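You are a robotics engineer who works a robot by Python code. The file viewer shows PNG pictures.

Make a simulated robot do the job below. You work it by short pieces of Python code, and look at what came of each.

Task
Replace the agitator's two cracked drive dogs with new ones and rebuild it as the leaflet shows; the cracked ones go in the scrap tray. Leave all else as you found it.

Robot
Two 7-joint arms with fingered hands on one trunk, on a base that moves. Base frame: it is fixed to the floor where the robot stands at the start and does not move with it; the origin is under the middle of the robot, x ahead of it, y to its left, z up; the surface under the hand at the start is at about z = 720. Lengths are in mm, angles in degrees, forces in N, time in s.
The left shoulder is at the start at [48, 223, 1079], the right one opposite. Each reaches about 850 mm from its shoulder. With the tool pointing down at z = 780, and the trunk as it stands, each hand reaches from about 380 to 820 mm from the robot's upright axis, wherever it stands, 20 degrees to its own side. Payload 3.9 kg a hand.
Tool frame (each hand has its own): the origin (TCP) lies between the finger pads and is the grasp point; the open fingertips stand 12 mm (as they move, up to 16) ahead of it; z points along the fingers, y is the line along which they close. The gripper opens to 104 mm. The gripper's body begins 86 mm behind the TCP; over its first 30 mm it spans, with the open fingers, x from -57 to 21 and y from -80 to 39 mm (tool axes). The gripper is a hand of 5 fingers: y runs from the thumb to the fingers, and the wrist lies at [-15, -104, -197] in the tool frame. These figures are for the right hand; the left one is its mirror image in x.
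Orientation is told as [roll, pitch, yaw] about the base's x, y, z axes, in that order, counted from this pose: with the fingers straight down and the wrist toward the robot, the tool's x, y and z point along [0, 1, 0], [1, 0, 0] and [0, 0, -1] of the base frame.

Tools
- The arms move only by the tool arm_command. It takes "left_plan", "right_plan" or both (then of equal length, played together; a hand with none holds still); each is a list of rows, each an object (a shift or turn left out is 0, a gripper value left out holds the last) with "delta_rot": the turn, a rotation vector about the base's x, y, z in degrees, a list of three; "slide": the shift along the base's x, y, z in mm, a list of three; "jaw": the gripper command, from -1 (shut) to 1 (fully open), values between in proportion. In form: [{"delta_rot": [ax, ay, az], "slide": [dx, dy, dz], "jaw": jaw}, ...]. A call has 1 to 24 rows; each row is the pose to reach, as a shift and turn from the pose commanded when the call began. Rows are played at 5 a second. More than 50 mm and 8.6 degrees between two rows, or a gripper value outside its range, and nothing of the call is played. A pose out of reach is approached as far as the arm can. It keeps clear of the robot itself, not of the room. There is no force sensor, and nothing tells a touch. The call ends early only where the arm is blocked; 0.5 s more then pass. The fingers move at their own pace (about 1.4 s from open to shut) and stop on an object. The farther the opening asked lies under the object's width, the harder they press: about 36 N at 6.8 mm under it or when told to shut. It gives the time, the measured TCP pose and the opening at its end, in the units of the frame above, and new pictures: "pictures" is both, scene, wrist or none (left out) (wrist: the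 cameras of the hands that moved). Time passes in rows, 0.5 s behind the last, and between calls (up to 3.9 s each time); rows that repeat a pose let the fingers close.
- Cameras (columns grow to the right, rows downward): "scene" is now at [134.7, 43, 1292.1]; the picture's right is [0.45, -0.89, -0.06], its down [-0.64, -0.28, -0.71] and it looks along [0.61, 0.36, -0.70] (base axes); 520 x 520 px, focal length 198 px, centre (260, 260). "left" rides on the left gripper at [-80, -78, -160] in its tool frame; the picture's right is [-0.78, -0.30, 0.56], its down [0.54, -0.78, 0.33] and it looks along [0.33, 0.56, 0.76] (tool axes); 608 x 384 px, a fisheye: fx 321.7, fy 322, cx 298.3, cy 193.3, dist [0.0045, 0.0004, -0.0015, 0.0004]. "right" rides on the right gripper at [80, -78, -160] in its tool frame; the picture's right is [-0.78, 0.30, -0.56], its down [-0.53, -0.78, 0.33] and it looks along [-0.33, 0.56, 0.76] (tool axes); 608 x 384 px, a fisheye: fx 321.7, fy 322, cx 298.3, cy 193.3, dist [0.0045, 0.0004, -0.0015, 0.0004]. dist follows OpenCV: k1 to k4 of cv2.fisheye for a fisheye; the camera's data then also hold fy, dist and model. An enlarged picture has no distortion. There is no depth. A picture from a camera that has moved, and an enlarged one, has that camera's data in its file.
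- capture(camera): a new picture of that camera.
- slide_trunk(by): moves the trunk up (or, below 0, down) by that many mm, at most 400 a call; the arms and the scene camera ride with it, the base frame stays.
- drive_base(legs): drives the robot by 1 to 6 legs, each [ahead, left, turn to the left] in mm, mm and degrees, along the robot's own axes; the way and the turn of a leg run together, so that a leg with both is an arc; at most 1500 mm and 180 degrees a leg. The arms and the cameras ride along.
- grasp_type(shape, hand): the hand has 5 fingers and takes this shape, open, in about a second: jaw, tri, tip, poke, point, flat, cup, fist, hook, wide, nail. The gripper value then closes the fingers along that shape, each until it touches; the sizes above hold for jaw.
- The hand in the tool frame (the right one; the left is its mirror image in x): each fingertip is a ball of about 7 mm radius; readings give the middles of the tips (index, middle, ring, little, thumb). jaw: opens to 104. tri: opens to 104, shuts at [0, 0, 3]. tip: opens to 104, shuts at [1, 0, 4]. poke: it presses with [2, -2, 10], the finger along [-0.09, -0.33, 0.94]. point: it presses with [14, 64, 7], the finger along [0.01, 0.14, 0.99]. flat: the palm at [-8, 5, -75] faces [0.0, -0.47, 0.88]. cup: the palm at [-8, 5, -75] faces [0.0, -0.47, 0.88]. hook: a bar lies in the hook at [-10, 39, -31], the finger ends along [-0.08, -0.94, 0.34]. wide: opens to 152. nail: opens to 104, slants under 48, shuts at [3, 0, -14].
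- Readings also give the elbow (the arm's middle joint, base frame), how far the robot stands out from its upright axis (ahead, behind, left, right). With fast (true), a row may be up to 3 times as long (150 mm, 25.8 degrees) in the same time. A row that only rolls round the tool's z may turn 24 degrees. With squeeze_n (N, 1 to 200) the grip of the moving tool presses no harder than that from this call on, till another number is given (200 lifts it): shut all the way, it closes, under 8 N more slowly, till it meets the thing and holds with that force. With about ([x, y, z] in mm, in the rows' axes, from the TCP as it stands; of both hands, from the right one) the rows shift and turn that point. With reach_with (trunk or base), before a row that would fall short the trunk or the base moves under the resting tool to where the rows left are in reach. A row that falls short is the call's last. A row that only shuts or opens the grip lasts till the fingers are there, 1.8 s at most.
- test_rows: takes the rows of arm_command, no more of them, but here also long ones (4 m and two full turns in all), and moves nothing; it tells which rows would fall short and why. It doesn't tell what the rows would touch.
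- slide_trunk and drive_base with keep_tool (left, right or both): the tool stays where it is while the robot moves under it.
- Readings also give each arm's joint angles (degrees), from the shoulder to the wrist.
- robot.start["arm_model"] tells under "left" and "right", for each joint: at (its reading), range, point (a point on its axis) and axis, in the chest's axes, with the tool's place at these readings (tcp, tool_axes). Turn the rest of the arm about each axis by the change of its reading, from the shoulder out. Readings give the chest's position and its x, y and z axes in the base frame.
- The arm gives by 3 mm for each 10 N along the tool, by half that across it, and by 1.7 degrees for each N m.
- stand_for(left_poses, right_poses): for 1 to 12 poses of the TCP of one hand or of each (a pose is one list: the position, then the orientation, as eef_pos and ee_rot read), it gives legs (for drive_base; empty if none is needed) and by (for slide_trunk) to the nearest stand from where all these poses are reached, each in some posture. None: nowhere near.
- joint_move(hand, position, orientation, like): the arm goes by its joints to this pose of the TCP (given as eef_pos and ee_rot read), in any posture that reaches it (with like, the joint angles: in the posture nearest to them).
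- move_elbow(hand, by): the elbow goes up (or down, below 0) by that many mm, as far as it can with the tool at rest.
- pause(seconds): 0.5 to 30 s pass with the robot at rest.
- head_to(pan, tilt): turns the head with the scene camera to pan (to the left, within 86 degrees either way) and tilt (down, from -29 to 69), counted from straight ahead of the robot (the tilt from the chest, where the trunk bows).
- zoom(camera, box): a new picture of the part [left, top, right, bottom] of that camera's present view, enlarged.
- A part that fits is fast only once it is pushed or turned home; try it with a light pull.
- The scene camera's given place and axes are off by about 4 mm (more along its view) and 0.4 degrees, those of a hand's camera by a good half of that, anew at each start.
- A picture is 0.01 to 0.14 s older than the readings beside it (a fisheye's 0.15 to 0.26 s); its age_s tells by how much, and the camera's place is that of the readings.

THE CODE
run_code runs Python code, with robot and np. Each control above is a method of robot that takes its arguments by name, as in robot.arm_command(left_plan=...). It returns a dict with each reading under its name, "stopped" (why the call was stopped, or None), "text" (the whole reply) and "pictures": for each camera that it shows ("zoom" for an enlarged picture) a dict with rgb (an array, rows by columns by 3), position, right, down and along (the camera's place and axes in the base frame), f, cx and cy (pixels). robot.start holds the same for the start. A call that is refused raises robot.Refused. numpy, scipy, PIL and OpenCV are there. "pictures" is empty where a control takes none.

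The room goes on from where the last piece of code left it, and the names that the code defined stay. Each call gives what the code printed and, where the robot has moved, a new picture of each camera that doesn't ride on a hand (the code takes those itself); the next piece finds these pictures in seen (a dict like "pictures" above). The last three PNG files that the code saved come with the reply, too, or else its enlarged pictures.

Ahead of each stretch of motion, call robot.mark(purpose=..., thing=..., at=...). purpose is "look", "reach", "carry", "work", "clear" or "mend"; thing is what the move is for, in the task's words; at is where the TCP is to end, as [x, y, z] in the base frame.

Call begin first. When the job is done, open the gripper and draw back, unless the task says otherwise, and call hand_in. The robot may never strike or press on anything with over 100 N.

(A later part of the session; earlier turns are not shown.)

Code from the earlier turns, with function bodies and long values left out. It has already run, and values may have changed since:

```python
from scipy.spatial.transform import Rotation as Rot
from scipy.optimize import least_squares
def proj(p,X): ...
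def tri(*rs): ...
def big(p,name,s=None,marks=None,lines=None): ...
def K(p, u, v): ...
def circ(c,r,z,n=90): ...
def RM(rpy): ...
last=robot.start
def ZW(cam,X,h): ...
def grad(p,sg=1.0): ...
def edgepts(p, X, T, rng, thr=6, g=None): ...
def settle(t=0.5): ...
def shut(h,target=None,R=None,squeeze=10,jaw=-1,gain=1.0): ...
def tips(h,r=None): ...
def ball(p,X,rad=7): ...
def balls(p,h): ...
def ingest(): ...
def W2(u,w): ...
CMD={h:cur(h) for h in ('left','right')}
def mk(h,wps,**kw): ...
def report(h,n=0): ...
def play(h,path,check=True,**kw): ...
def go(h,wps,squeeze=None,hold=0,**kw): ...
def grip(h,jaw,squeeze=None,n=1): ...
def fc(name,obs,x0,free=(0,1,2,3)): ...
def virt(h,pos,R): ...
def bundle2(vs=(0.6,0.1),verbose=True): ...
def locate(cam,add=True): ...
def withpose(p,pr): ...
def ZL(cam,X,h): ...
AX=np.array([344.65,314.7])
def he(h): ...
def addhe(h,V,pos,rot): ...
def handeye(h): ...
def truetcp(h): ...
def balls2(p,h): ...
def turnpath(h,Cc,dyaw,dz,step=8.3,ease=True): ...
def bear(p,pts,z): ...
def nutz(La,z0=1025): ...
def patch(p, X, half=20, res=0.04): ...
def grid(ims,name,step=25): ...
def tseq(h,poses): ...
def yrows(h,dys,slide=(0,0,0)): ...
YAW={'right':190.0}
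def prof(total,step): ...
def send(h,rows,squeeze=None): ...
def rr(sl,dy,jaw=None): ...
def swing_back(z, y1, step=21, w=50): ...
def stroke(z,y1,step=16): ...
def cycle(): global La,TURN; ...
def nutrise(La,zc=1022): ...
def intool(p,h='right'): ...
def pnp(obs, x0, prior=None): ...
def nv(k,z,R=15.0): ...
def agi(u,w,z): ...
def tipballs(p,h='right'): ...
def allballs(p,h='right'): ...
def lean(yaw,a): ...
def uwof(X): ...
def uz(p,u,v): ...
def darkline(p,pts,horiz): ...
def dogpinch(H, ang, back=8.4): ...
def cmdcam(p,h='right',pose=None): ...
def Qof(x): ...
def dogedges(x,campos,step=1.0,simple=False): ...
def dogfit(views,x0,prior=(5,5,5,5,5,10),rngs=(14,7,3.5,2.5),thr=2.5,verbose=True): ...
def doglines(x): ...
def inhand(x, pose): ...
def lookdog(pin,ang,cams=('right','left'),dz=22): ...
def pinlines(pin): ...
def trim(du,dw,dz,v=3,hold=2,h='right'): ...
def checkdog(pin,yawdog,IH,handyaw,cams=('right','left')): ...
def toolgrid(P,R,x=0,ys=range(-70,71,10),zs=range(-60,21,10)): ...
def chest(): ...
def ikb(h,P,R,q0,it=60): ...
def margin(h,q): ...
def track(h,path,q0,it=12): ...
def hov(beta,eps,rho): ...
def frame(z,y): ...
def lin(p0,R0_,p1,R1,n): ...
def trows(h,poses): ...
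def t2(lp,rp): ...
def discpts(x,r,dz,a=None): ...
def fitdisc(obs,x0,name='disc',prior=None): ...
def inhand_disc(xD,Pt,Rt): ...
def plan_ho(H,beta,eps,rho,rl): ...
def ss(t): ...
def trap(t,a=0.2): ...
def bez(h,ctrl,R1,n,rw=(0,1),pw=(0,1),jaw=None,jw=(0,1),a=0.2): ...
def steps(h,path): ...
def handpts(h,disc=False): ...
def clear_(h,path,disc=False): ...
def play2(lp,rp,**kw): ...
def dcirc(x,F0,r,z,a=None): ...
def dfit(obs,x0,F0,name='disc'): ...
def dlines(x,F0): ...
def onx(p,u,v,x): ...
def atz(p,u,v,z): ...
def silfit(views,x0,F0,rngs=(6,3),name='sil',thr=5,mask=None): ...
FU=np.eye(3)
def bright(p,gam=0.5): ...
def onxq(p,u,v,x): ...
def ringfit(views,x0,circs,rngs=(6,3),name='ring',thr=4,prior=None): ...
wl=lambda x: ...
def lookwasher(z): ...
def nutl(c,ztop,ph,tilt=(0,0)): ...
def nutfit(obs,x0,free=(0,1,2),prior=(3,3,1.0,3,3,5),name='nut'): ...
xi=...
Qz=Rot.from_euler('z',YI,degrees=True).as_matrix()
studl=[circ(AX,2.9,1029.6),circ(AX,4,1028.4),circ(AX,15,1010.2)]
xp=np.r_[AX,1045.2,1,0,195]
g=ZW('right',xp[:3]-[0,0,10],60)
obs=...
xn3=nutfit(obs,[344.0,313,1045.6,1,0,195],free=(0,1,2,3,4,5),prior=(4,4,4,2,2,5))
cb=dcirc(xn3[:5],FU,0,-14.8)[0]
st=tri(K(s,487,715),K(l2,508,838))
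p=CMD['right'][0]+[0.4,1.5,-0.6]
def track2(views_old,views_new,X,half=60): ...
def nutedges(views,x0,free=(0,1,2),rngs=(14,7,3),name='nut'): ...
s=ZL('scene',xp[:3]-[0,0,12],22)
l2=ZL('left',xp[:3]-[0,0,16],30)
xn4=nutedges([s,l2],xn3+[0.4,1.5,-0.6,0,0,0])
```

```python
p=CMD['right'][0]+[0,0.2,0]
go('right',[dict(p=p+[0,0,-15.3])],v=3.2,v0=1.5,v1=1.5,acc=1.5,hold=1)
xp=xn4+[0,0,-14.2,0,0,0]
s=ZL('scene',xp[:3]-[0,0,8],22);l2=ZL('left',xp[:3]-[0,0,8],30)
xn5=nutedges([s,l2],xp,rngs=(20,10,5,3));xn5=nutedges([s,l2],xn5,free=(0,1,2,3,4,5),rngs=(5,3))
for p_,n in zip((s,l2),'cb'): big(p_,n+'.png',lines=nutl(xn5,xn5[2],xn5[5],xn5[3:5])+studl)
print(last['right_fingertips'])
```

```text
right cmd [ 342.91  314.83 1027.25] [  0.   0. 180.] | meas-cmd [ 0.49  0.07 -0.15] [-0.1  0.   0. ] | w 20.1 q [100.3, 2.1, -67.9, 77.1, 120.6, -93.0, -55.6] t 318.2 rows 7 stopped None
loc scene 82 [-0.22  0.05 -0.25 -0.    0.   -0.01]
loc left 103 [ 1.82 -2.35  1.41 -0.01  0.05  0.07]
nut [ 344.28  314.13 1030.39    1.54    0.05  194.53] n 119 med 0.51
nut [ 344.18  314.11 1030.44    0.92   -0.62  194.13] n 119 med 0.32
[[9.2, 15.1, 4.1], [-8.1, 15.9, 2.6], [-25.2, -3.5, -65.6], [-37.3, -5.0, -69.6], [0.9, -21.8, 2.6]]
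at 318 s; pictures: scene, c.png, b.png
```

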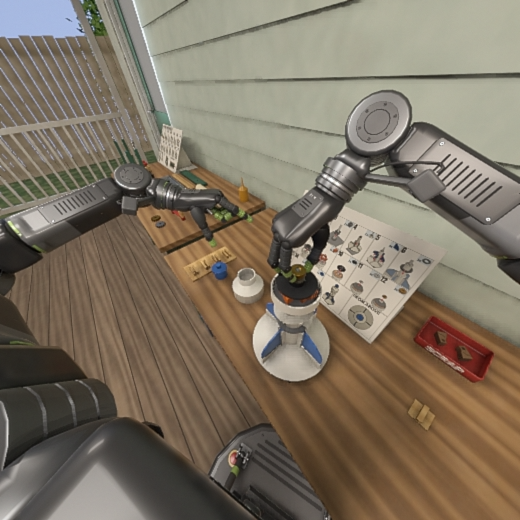

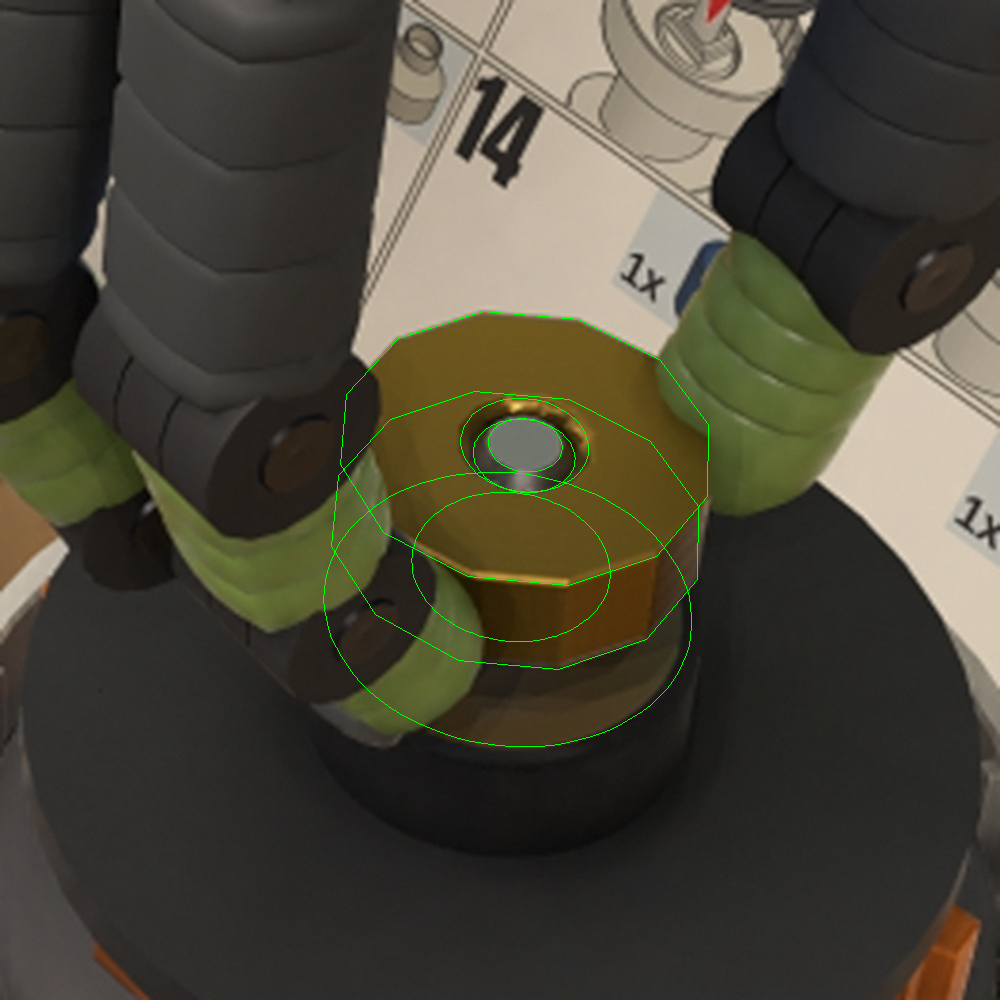

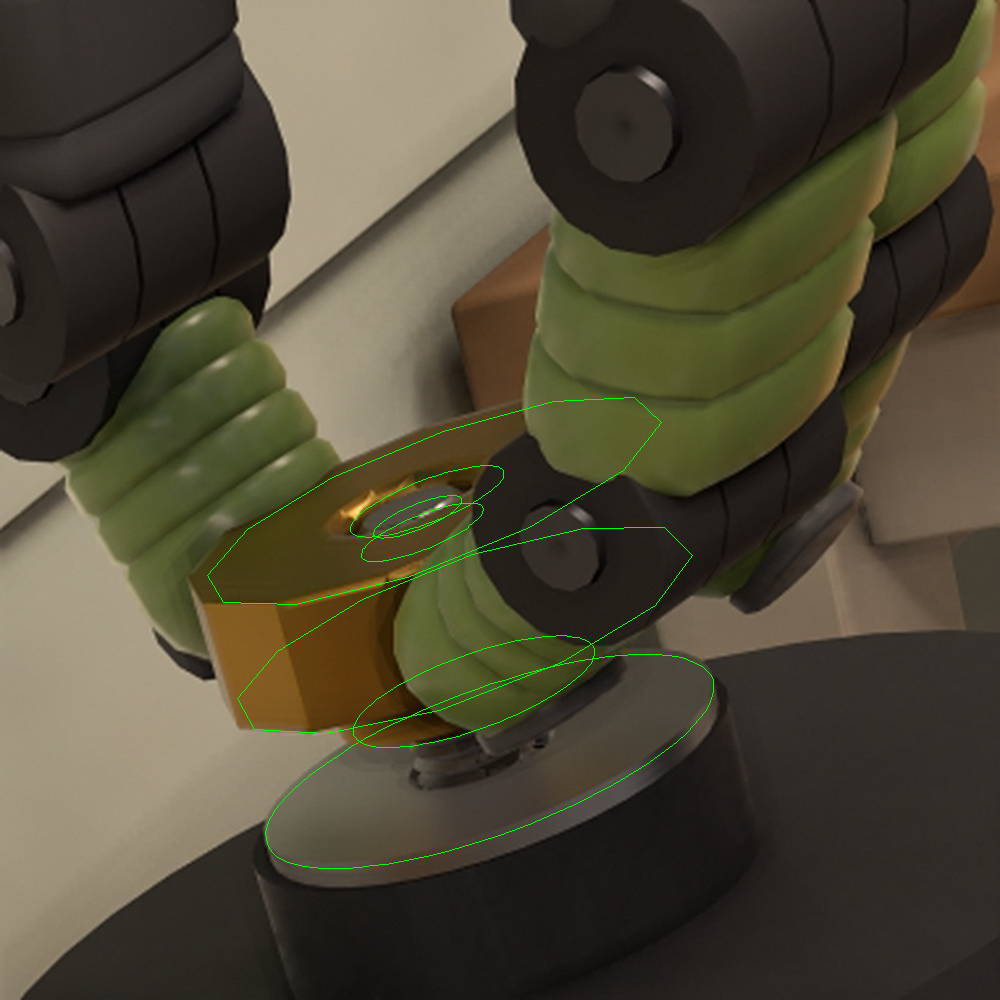

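```python
robot.mark(purpose='work',thing='brass nut (screw it down)',at=[345.7,315.1,1023.0])
P0=CMD['right'][0].copy();c0=P0[:2]+(Qz@xi[:3])[:2];c1=np.array([346.0,315.3])
path=[];n=24;w=np.ones(n);w[0]=w[-1]=0.55;tt=np.cumsum(w)/w.sum()
for t in tt:
    y=180-190*t;Q=Rot.from_euler('z',y,degrees=True).as_matrix();c=c0+(c1-c0)*min(1,t*1.8)
    path.append((np.r_[c-(Q@xi[:3])[:2],P0[2]-1.0*t],RM([0,0,y]),-1))
print(steps('right',path))
play('right',path,squeeze_n=16);YAW['right']=-10;TIN=190
def nutlook(z,show=True):
    s=ZL('scene',np.array([*AX,z-6]),22);l2=ZL('left',np.array([*AX,z-4]),30)
    if show:
        L=[circ(AX,14.6,z),circ(AX,14.6,z-9.9),circ(AX,2.9,1029.6),circ(AX,15,1010.2)]
        for p_,n in zip((s,l2),'cb'): big(p_,n+'.png',lines=L)
    return s,l2
s,l2=nutlook(1029.7);print(last['right_fingertips'])
```

```text
(np.float64(0.3), np.float64(8.2))
Traceback (most recent call last):
  File "code159", line 8, in <module>
    play('right',path,squeeze_n=16);YAW['right']=-10;TIN=190
    ~~~~^^^^^^^^^^^^^^^^^^^^^^^^^^^
  File "code37", line 14, in play
    if not t.startswith('every row'): raise RuntimeError('NOT PLAYED: '+t)
                                      ^^^^^^^^^^^^^^^^^^^^^^^^^^^^^^^^^^^^
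RuntimeError: NOT PLAYED: right hand would fall short: row 23, 24 (row 23: the arm would meet the robot's body; short by 0.0 mm and 110.0 degrees; another posture of the arm reaches the last pose; with reach_with the robot looks for a place from which the rows are in reach)
right fingertips at the last pose, as now bent (base frame): [[363.0, 323.0, 1022.0], [361.0, 306.0, 1023.0], [338.0, 291.0, 1092.0], [335.0, 281.0, 1096.0], [326.0, 321.0, 1023.0]]
at 318 s; pictures: scene
```

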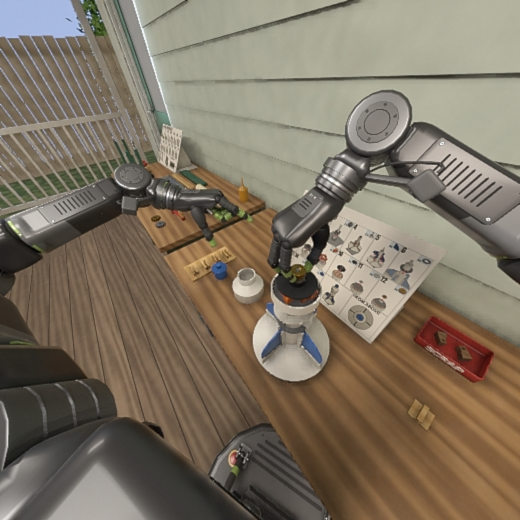

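```python
rows=[rr(p-P0,-190*t) for (p,R,j),t in zip(path,tt)]
send('right',rows,16);YAW['right']=-10;TIN=190
def nutlook(z,show=True):
    s=ZL('scene',np.array([*AX,z-6]),22);l2=ZL('left',np.array([*AX,z-4]),30)
    if show:
        L=[circ(AX,14.6,z),circ(AX,14.6,z-9.9),circ(AX,2.9,1029.6),circ(AX,15,1010.2)]
        for p_,n in zip((s,l2),'cb'): big(p_,n+'.png',lines=L)
    return s,l2
s,l2=nutlook(1029.7);print(last['right_fingertips'])
g=ZL('right',np.array([*AX,1025]),60);big(g,'a.png',lines=nutl(AX,1029.7,194-190))
```

```text
right cmd [ 346.83  316.34 1026.25] [  0.   0. -10.] | meas-cmd [0.67 0.36 0.05] [-0.39  0.07  0.1 ] | w 18.8 q [130.7, -13.9, -94.6, 83.8, 102.7, -112.2, 142.6] t 323.4 rows 24 stopped None
loc scene 78 [-0.08  0.08 -0.31 -0.01  0.01 -0.01]
loc left 103 [ 2.03 -2.88  1.51 -0.03 -0.01 -0.08]
[[9.2, 15.1, 4.1], [-9.1, 16.6, 4.1], [-25.2, -3.5, -65.6], [-37.3, -5.0, -69.6], [0.3, -20.2, 3.6]]
loc right 82 [-7.37 -3.2   0.12  1.47 -0.73 -1.78]
at 323 s; pictures: scene, c.png, b.png, a.png
```

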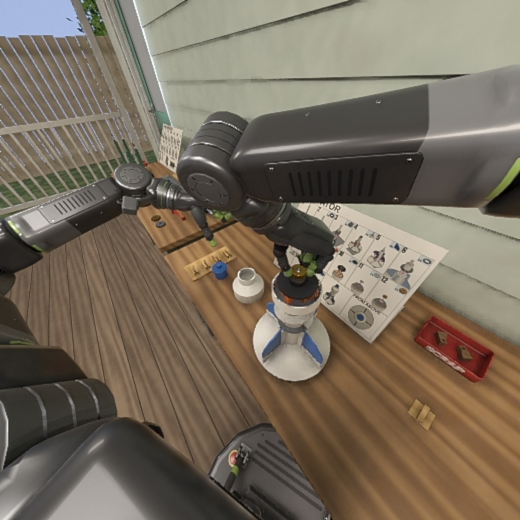

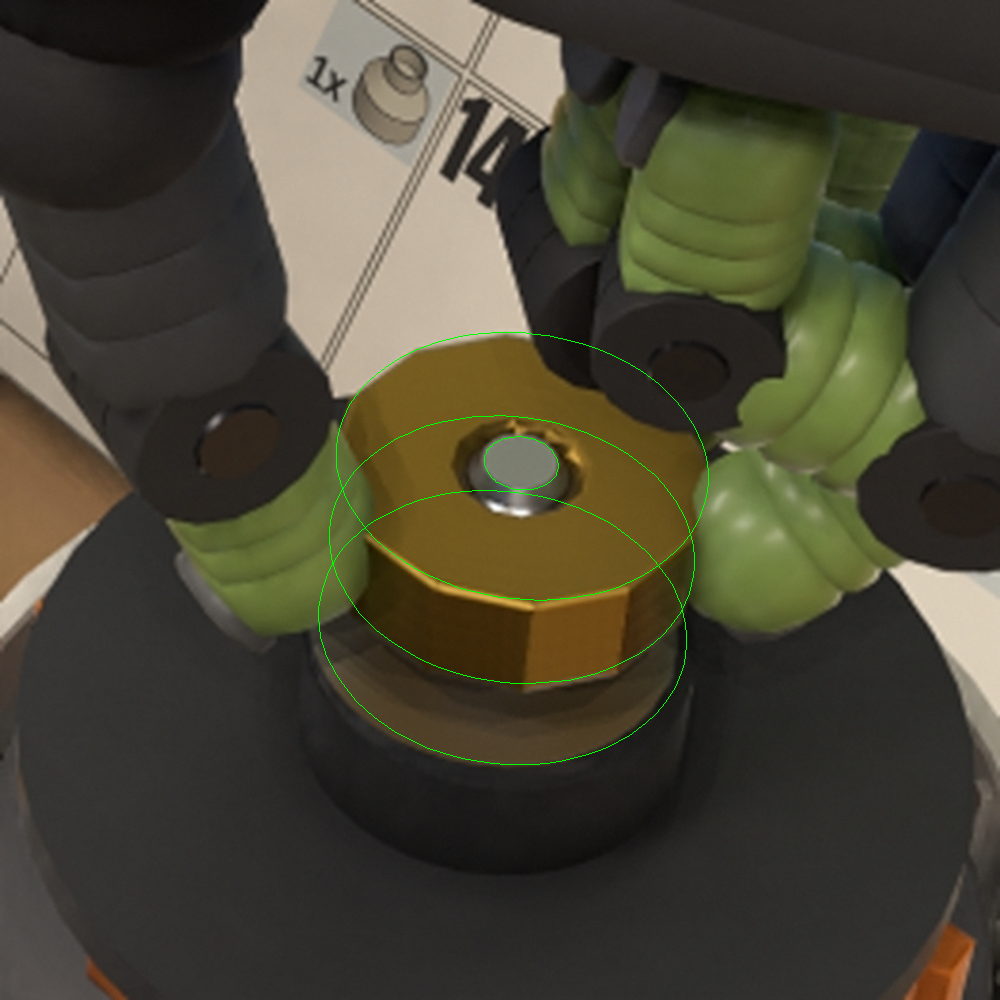

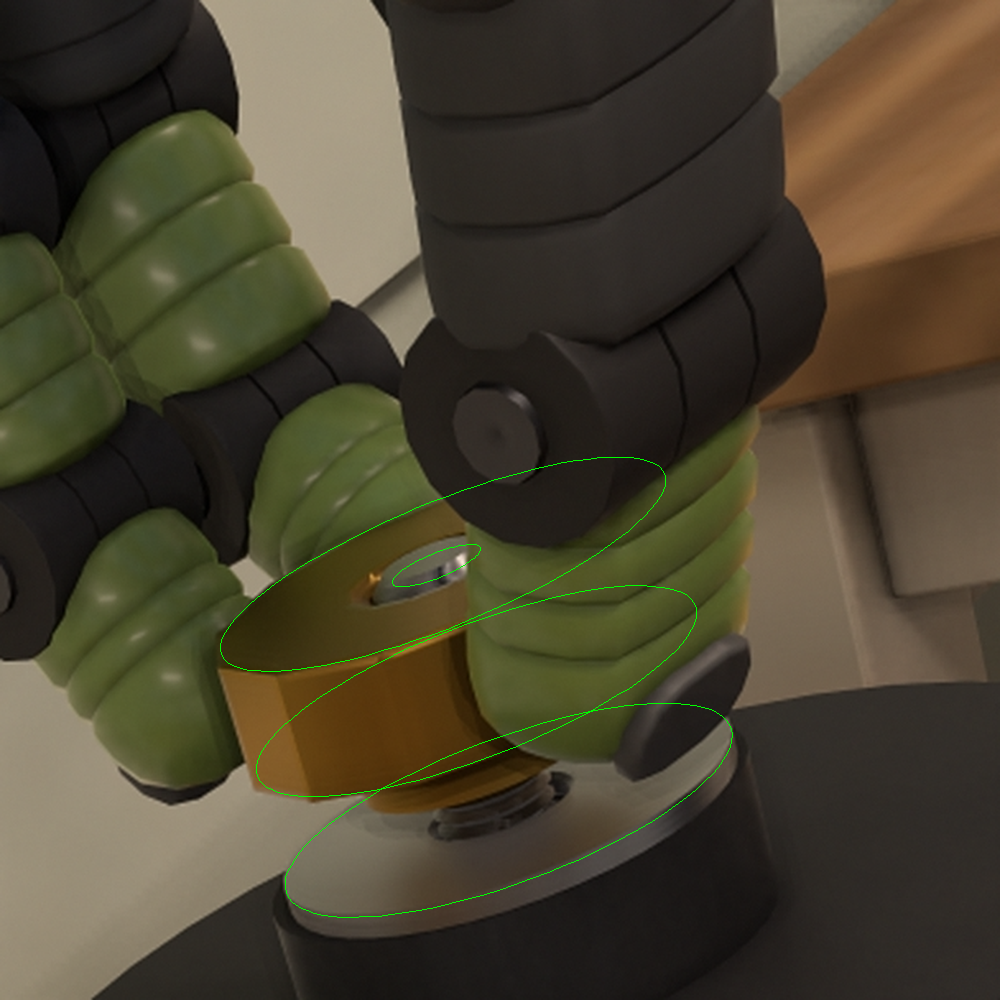

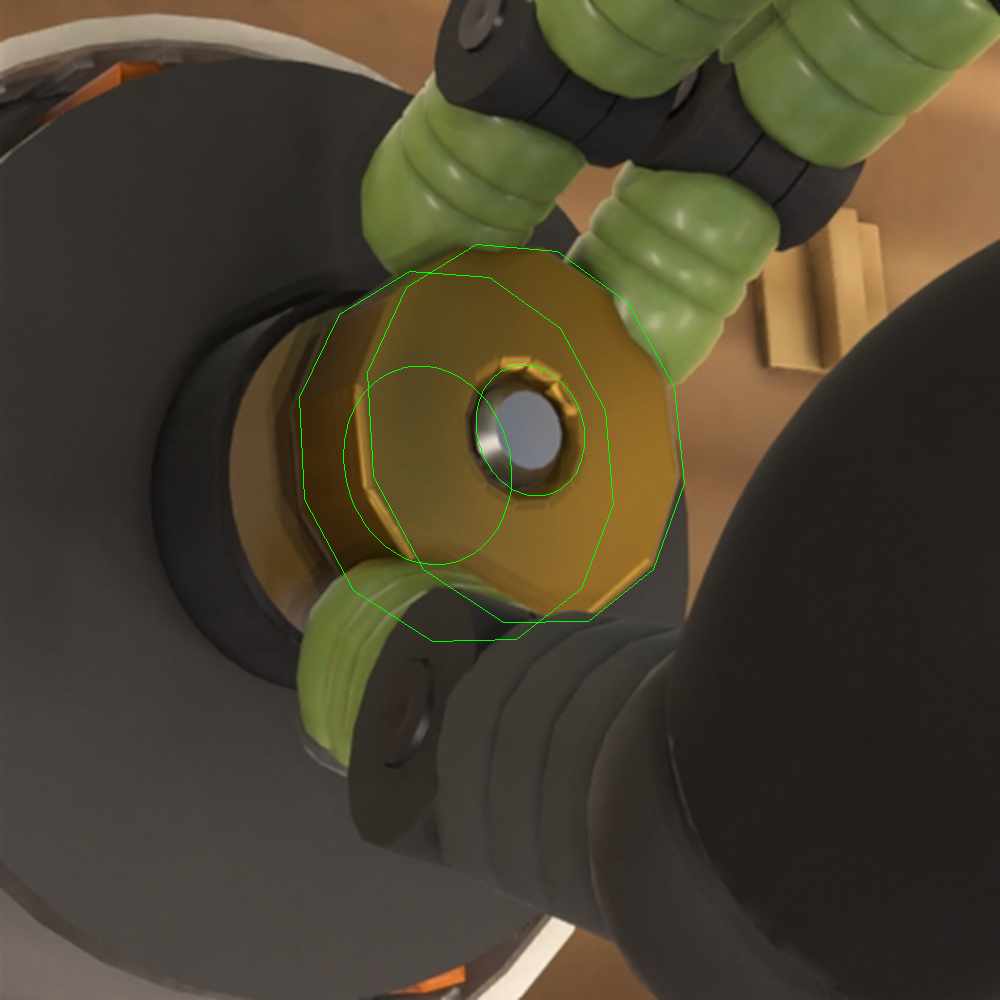

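```python
CC=np.array([345.2,315.8])
def nutmeas(z,ph):
    s=ZL('scene',np.array([*AX,z-6]),22)
    x=nutedges([s],np.r_[344.75,314.85,z,0,0,ph],free=(2,5),rngs=(14,7,3));return x,s
xm,s=nutmeas(1029.6,4)
ZT=xm[2];PH=xm[5]
def cyc(y0=200,y1=-10):
    global ZT,PH,TIN,s,xm
    d=y0-y1
    swing_back(ZT-2.0,y0)
    stroke(ZT-2.0-d/360*1.25,y1);TIN+=d
    xm,s=nutmeas(ZT-d/360*1.25,PH-d+3);print('TIN',TIN,'sank',round(ZT-xm[2],2),'expected',round(d/360*1.25,2),'top',xm[2].round(2),'phase',(xm[5]%30).round(1));ZT=xm[2];PH=xm[5]
cyc()
big(s,'c.png',lines=nutl(xm,xm[2],xm[5]))
```

```text
nut [ 344.75  314.85 1028.79    0.      0.      4.56] n 95 med 1.37
right cmd [ 345.2   315.8  1026.79] [   0.    0. -160.] | meas-cmd [ 0.   -1.   -0.19] [-0.16  0.15  0.  ] | w 21.0 q [104.3, -3.2, -73.5, 66.8, 128.6, -102.4, -77.1] t 328.2 rows 16 stopped None
right cmd [ 345.2   315.8  1026.06] [  0.   0. -10.] | meas-cmd [-1.2  -0.4   0.24] [-0.28  0.15  0.  ] | w 20.6 q [135.4, -14.8, -99.2, 83.8, 107.6, -107.0, 141.6] t 332.0 rows 16 stopped None
loc scene 80 [-0.25  0.16 -0.36 -0.    0.02 -0.01]
nut [ 344.75  314.85 1027.95    0.      0.   -197.79] n 75 med 0.78
TIN 400 sank 0.84 expected 0.73 top 1027.95 phase 12.2
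at 332 s; pictures: scene, c.png
```

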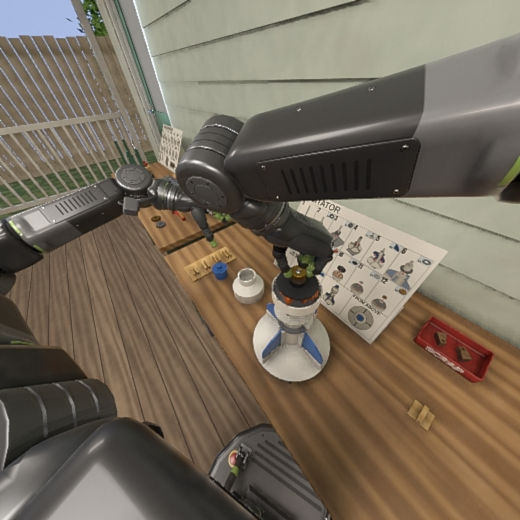

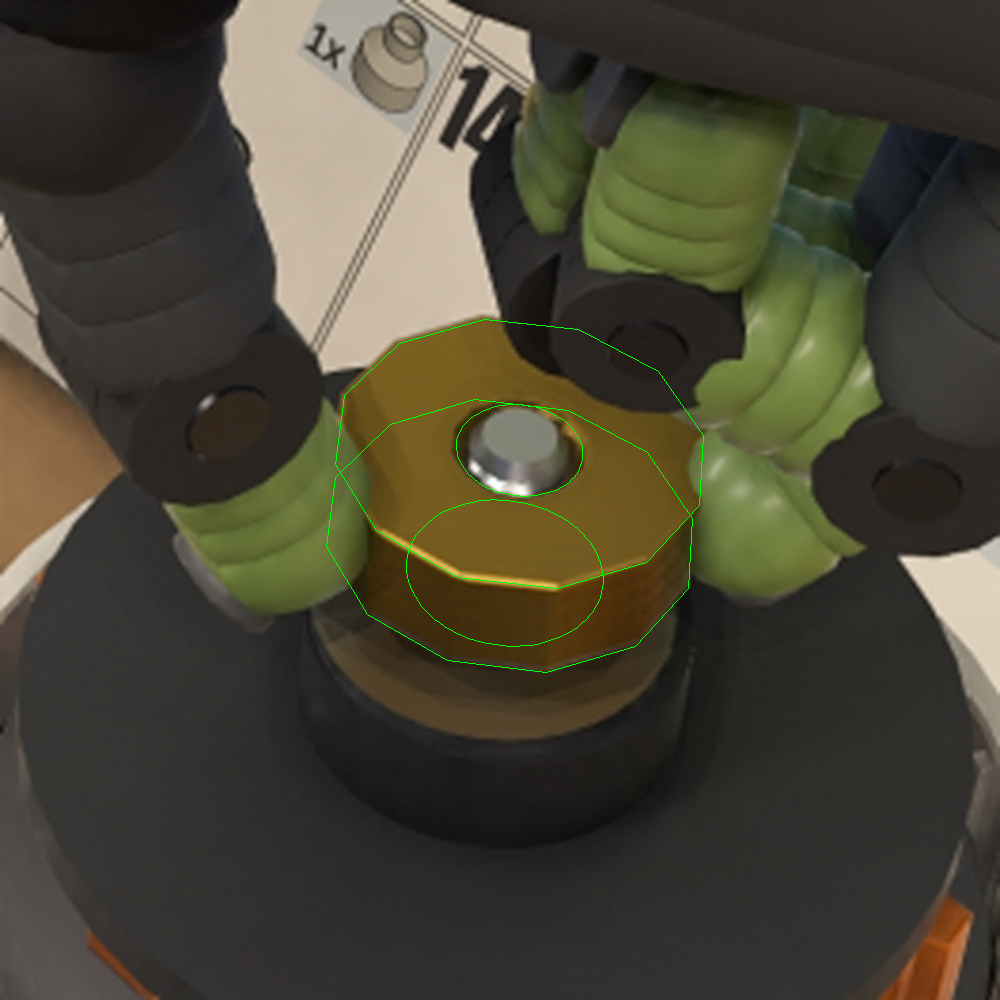

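```python
for i in range(3): cyc()
l2=ZL('left',np.array([*AX,1018]),30)
L=[circ(AX,14.6,1025),circ(AX,14.6,1015.1),circ(AX,8,1010.2),circ(AX,2.9,1029.6),circ(AX,15,1010.2)]
big(l2,'b.png',lines=L);big(s,'c.png',lines=nutl(xm,xm[2],xm[5]))
```

```text
right cmd [ 345.2   315.8  1025.95] [   0.    0. -160.] | meas-cmd [-1.4  -0.6   0.75] [0.12 0.26 0.2 ] | w 23.1 q [104.8, -3.3, -73.8, 66.6, 129.1, -102.0, -77.5] t 337.5 rows 16 stopped None
right cmd [ 345.2   315.8  1025.22] [  0.   0. -10.] | meas-cmd [-0.4  -2.7   0.58] [ 0.26 -0.25  0.1 ] | w 20.3 q [133.7, -14.2, -97.2, 84.8, 105.5, -109.0, 143.0] t 341.2 rows 16 stopped None
loc scene 77 [-0.31  0.07 -0.37 -0.    0.01 -0.01]
nut [ 344.75  314.85 1027.15    0.      0.   -401.57] n 79 med 0.85
TIN 610 sank 0.8 expected 0.73 top 1027.15 phase 18.4
right cmd [ 345.2   315.8  1025.15] [   0.    0. -160.] | meas-cmd [-1.7  -0.1  -0.65] [-0.41 -0.04  0.1 ] | w 21.4 q [103.7, -3.8, -72.5, 66.3, 127.5, -103.1, -76.7] t 347.0 rows 16 stopped None
right cmd [ 345.2   315.8  1024.42] [  0.   0. -10.] | meas-cmd [-0.9  -2.4   0.88] [ 0.18 -0.13  0.3 ] | w 18.8 q [134.7, -14.6, -98.4, 84.5, 106.5, -107.6, 142.4] t 350.7 rows 16 stopped None
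loc scene 76 [-0.37  0.06 -0.41  0.01  0.02 -0.01]
nut [ 344.75  314.85 1026.5     0.      0.   -611.59] n 73 med 0.94
TIN 820 sank 0.65 expected 0.73 top 1026.5 phase 18.4
right cmd [ 345.2  315.8 1024.5] [   0.    0. -160.] | meas-cmd [-1.  -0.5 -0.4] [-0.29  0.21 -0.1 ] | w 23.4 q [104.0, -3.4, -73.1, 66.6, 128.2, -102.5, -76.9] t 356.5 rows 16 stopped None
right cmd [ 345.2   315.8  1023.78] [  0.   0. -10.] | meas-cmd [-1.5  -0.9   0.12] [-0.13 -0.18 -0.  ] | w 20.8 q [135.8, -15.0, -99.7, 84.2, 108.0, -106.5, 142.0] t 360.2 rows 16 stopped None
loc scene 78 [-0.32  0.14 -0.29  0.    0.03 -0.01]
nut [ 344.75  314.85 1025.73    0.      0.   -821.32] n 80 med 0.72
TIN 1030 sank 0.77 expected 0.73 top 1025.73 phase 18.7
loc left 103 [ 1.93 -1.57  0.09  0.03  0.06 -0.  ]
at 360 s; pictures: scene, b.png, c.png
```

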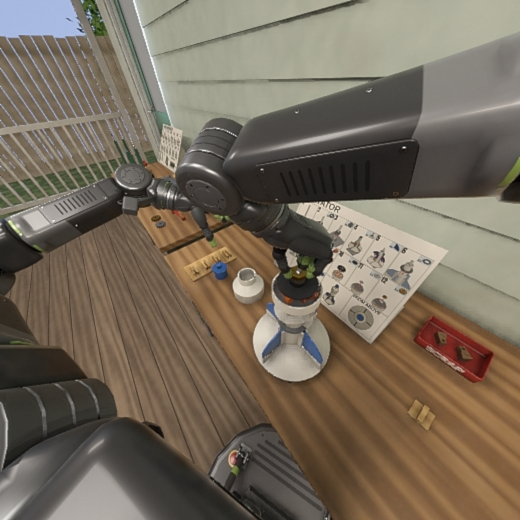

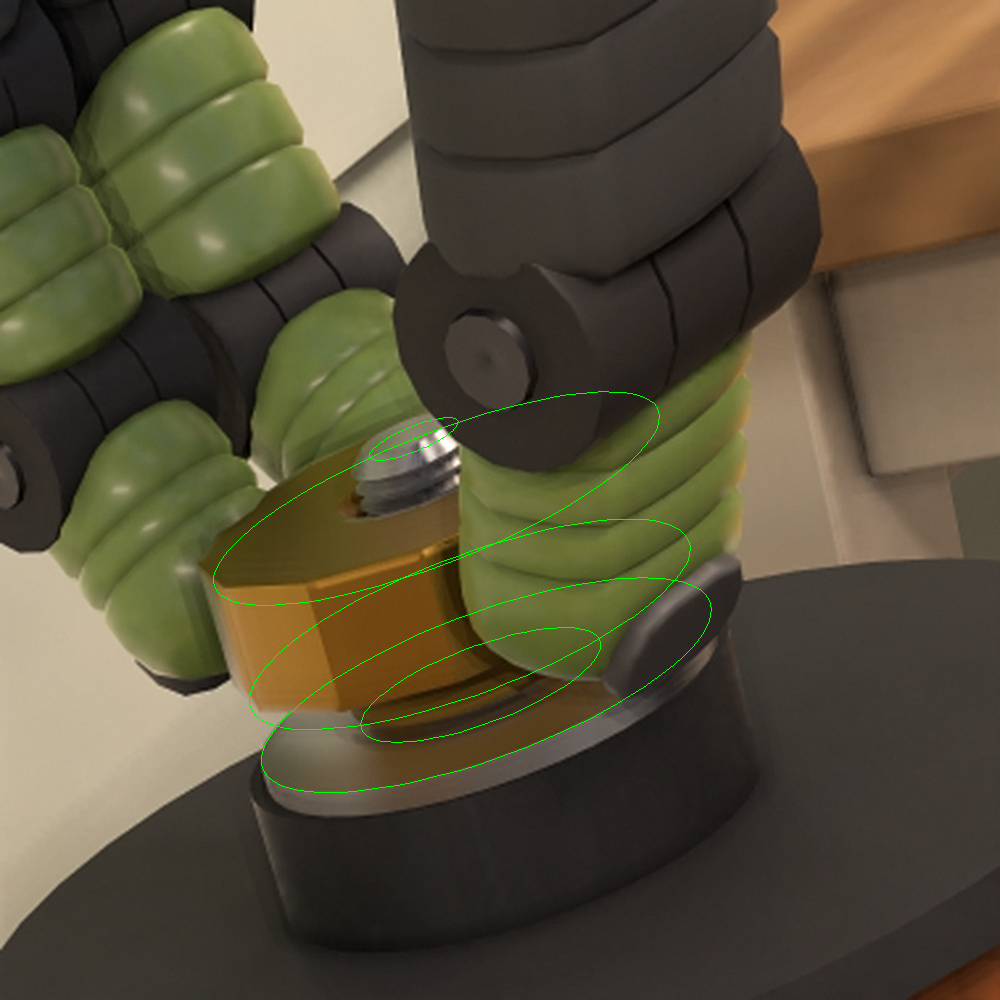

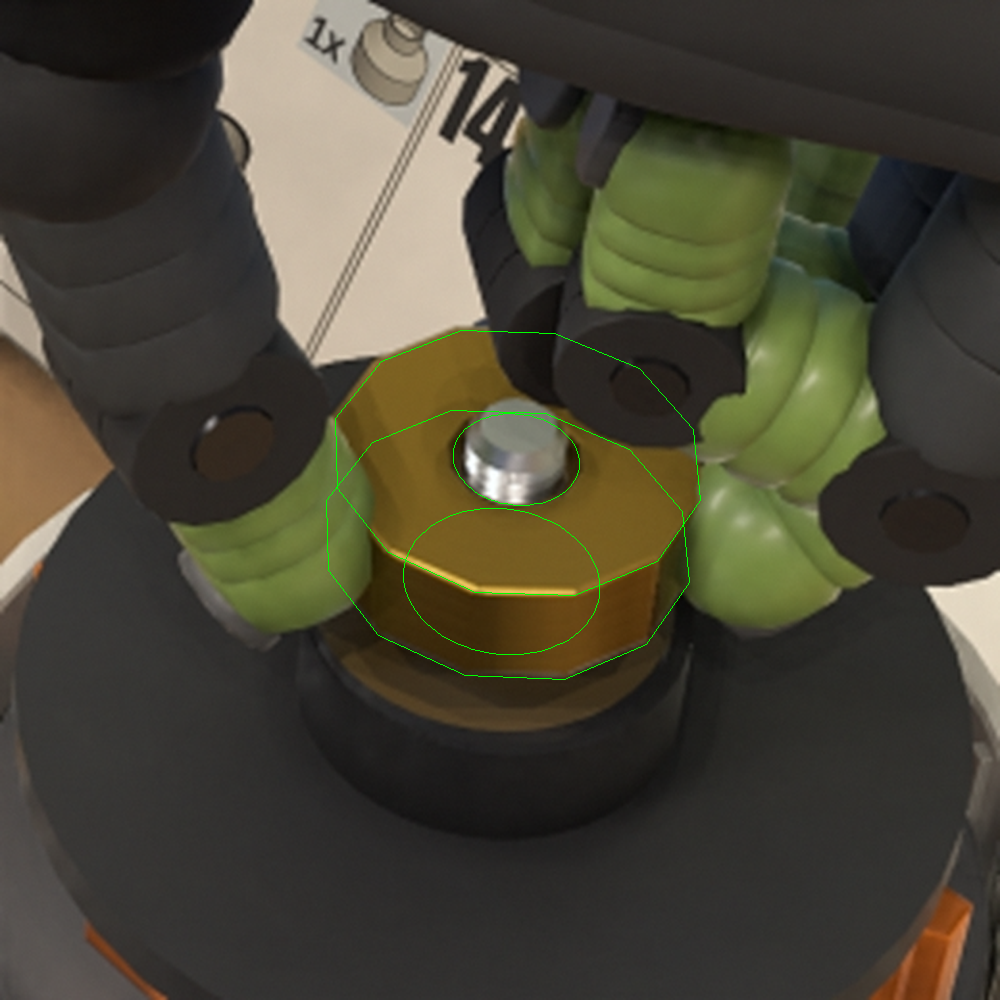

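```python
cyc()
l2=ZL('left',np.array([*AX,1018]),30);big(l2,'a.png',lines=L)
cyc()
print(last['right_fingertips'])
l2=ZL('left',np.array([*AX,1018]),30)
big(l2,'b.png',lines=L);big(s,'c.png',lines=nutl(xm,xm[2],xm[5]))
```

```text
right cmd [ 345.2   315.8  1023.73] [   0.    0. -160.] | meas-cmd [-1.    0.    0.07] [-0.17  0.47  0.1 ] | w 20.1 q [104.4, -3.2, -73.7, 66.8, 128.7, -102.0, -77.4] t 366.4 rows 16 stopped None
right cmd [ 345.2  315.8 1023. ] [  0.   0. -10.] | meas-cmd [-0.4 -3.2  1.2] [ 0.18 -0.13  0.2 ] | w 18.7 q [133.0, -14.3, -97.6, 84.6, 105.1, -108.6, 142.7] t 370.0 rows 16 stopped None
loc scene 76 [-0.41 -0.01 -0.42  0.01  0.02 -0.02]
nut [  344.75   314.85  1024.91     0.       0.   -1028.05] n 76 med 0.88
TIN 1240 sank 0.82 expected 0.73 top 1024.91 phase 22.0
loc left 103 [ 1.5  -0.67  0.01  0.05  0.05 -0.  ]
right cmd [ 345.2   315.8  1022.91] [   0.    0. -160.] | meas-cmd [-0.8   0.1   0.19] [ 0.06  0.13 -0.  ] | w 23.8 q [103.7, -3.3, -73.5, 66.7, 127.9, -102.1, -77.4] t 375.7 rows 16 stopped None
right cmd [ 345.2   315.8  1022.18] [  0.   0. -10.] | meas-cmd [-0.6   0.1  -0.98] [ 0.1  -0.02  0.1 ] | w 20.3 q [134.0, -14.7, -98.3, 84.2, 106.1, -107.8, 142.3] t 379.3 rows 16 stopped None
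loc scene 79 [-0.46  0.1  -0.38  0.01  0.03 -0.01]
nut [  344.75   314.85  1024.29     0.       0.   -1224.19] n 73 med 0.58
TIN 1450 sank 0.63 expected 0.73 top 1024.29 phase 5.8
[[8.9, 14.8, 3.2], [-10.2, 18.1, 3.2], [-24.8, -4.7, -65.1], [-37.3, -4.7, -71.2], [-2.6, -19.2, 3.1]]
loc left 103 [ 1.6  -1.75 -0.43 -0.01 -0.    0.08]
at 379 s; pictures: scene, a.png, b.png, c.png
```

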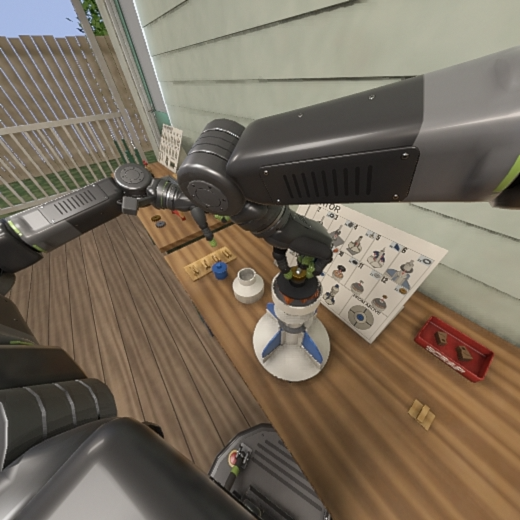

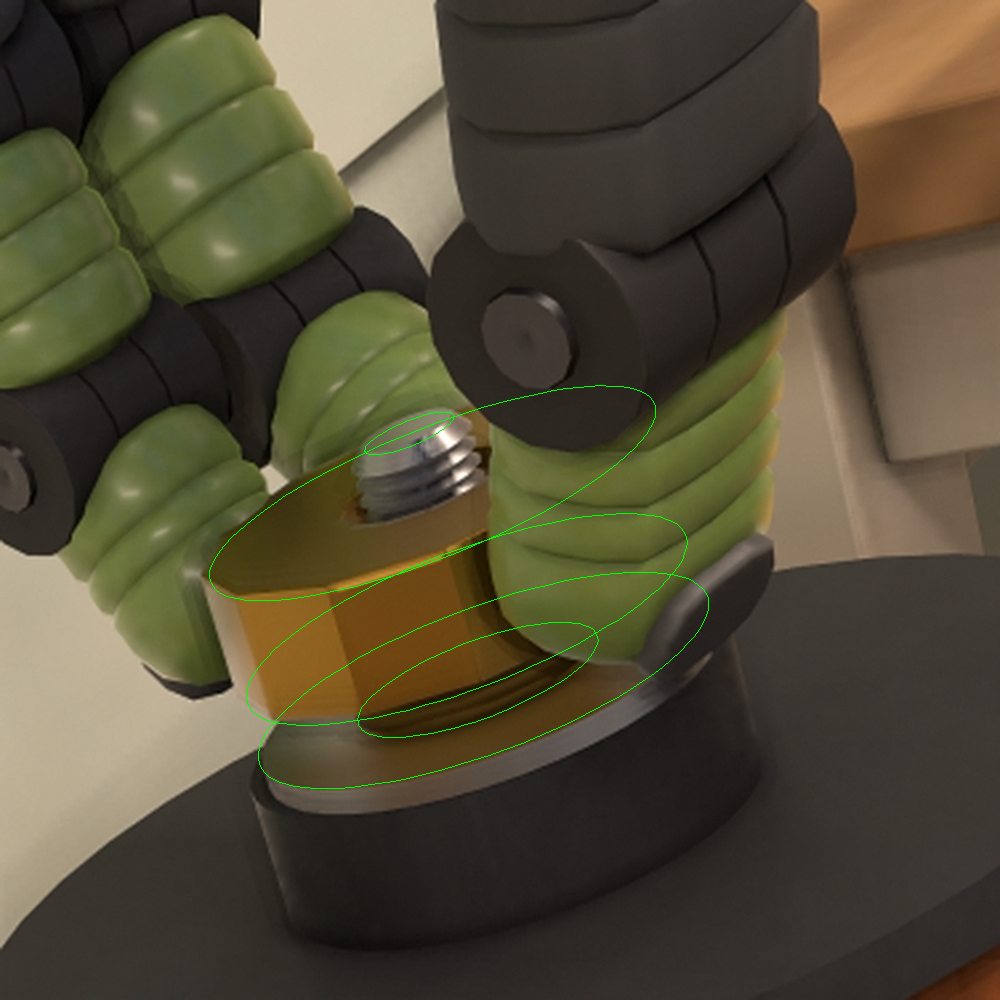

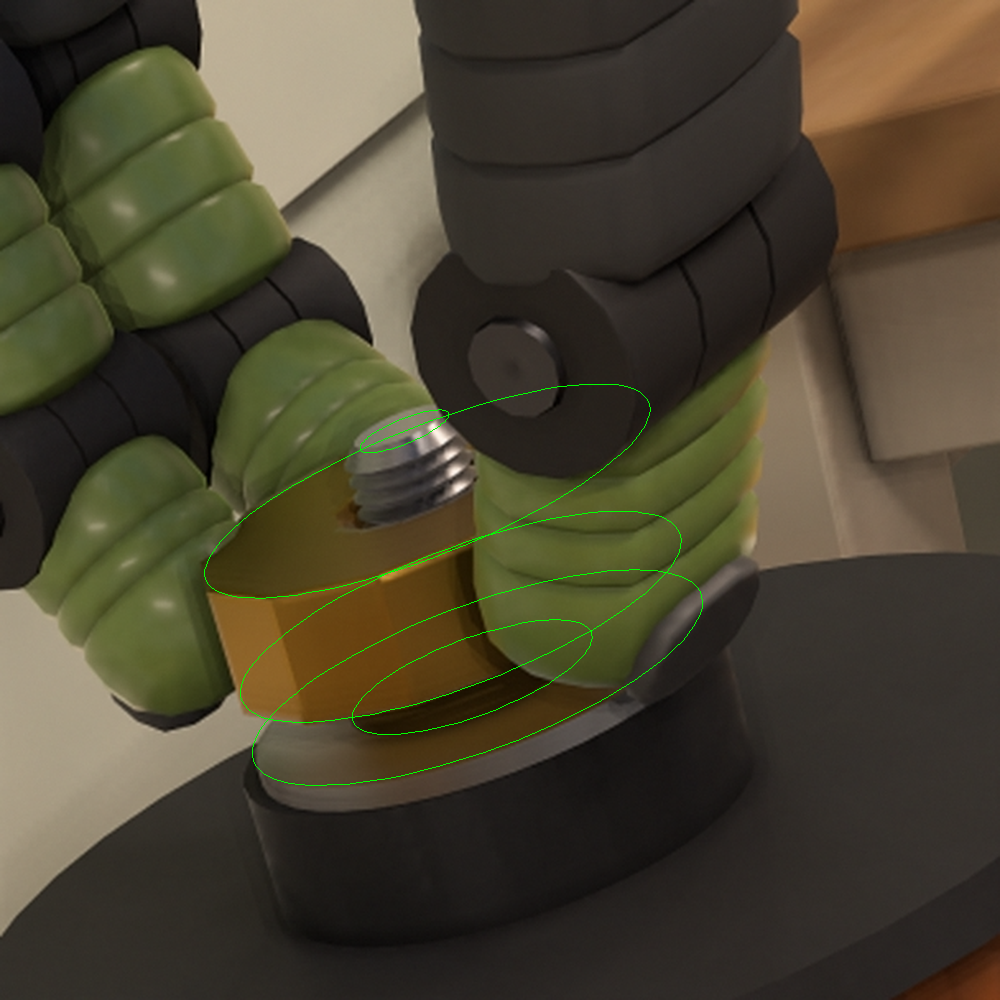

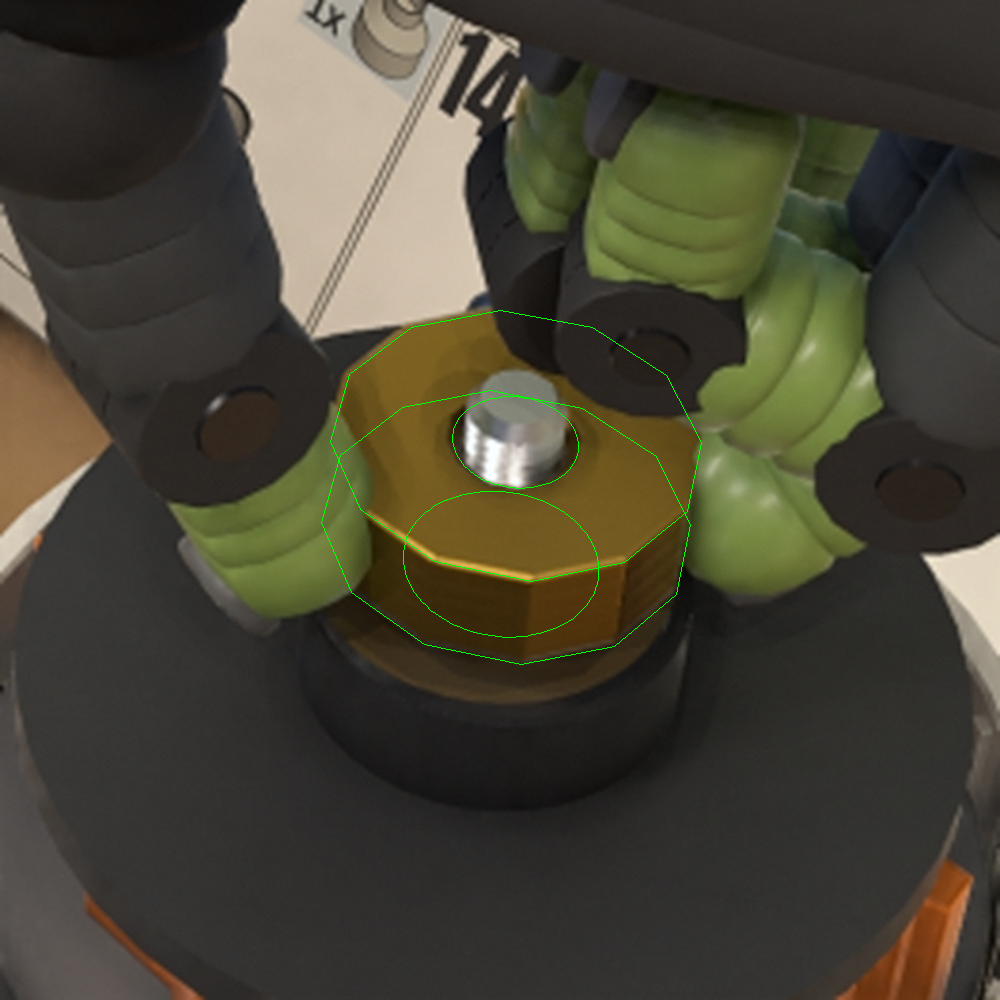

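```python
swing_back(1022.4,38)
xa,s=nutmeas(ZT,PH)
r=stroke(1022.2,-7,step=8)
print(last['right_fingertips'])
xb=nutedges([ZL('scene',np.array([*AX,1019]),22)],xa,free=(2,5),rngs=(14,7,3))
s=ZL('scene',np.array([*AX,1019]),22);big(s,'c.png',lines=nutl(xa,xa[2],xa[5]))
l2=ZL('left',np.array([*AX,1018]),30);big(l2,'b.png',lines=L)
print('phase before',xa[5]%30,'after',xb[5]%30)
```

```text
right cmd [ 345.2  315.8 1022.4] [ 0.  0. 38.] | meas-cmd [-0.8 -1.1  0.4] [-0.36 -0.03  0.  ] | w 22.4 q [131.4, -1.0, -93.0, 104.9, 87.5, -90.0, 108.9] t 383.9 rows 8 stopped None
loc scene 66 [-0.32 -0.28 -0.37  0.02  0.   -0.03]
nut [  344.75   314.85  1024.59     0.       0.   -1223.19] n 66 med 1.0
right cmd [ 345.2  315.8 1022.2] [ 0.  0. -7.] | meas-cmd [-1.5  1.8  1.1] [0.  0.  0.4] | w 20.1 q [134.3, -13.9, -97.7, 85.7, 104.8, -107.0, 140.2] t 385.9 rows 8 stopped None
[[8.0, 16.0, 3.2], [-8.8, 18.3, 3.8], [-25.6, -4.1, -65.1], [-37.0, -5.4, -70.6], [-2.2, -18.0, 2.8]]
loc scene 77 [-0.46  0.08 -0.39  0.01  0.03 -0.02]
nut [  344.75   314.85  1024.28     0.       0.   -1229.53] n 91 med 0.71
loc left 103 [ 2.03 -1.12 -0.52 -0.03  0.06  0.06]
phase before 6.813493242861796 after 0.470824948955169
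at 386 s; pictures: scene, c.png, b.png
```

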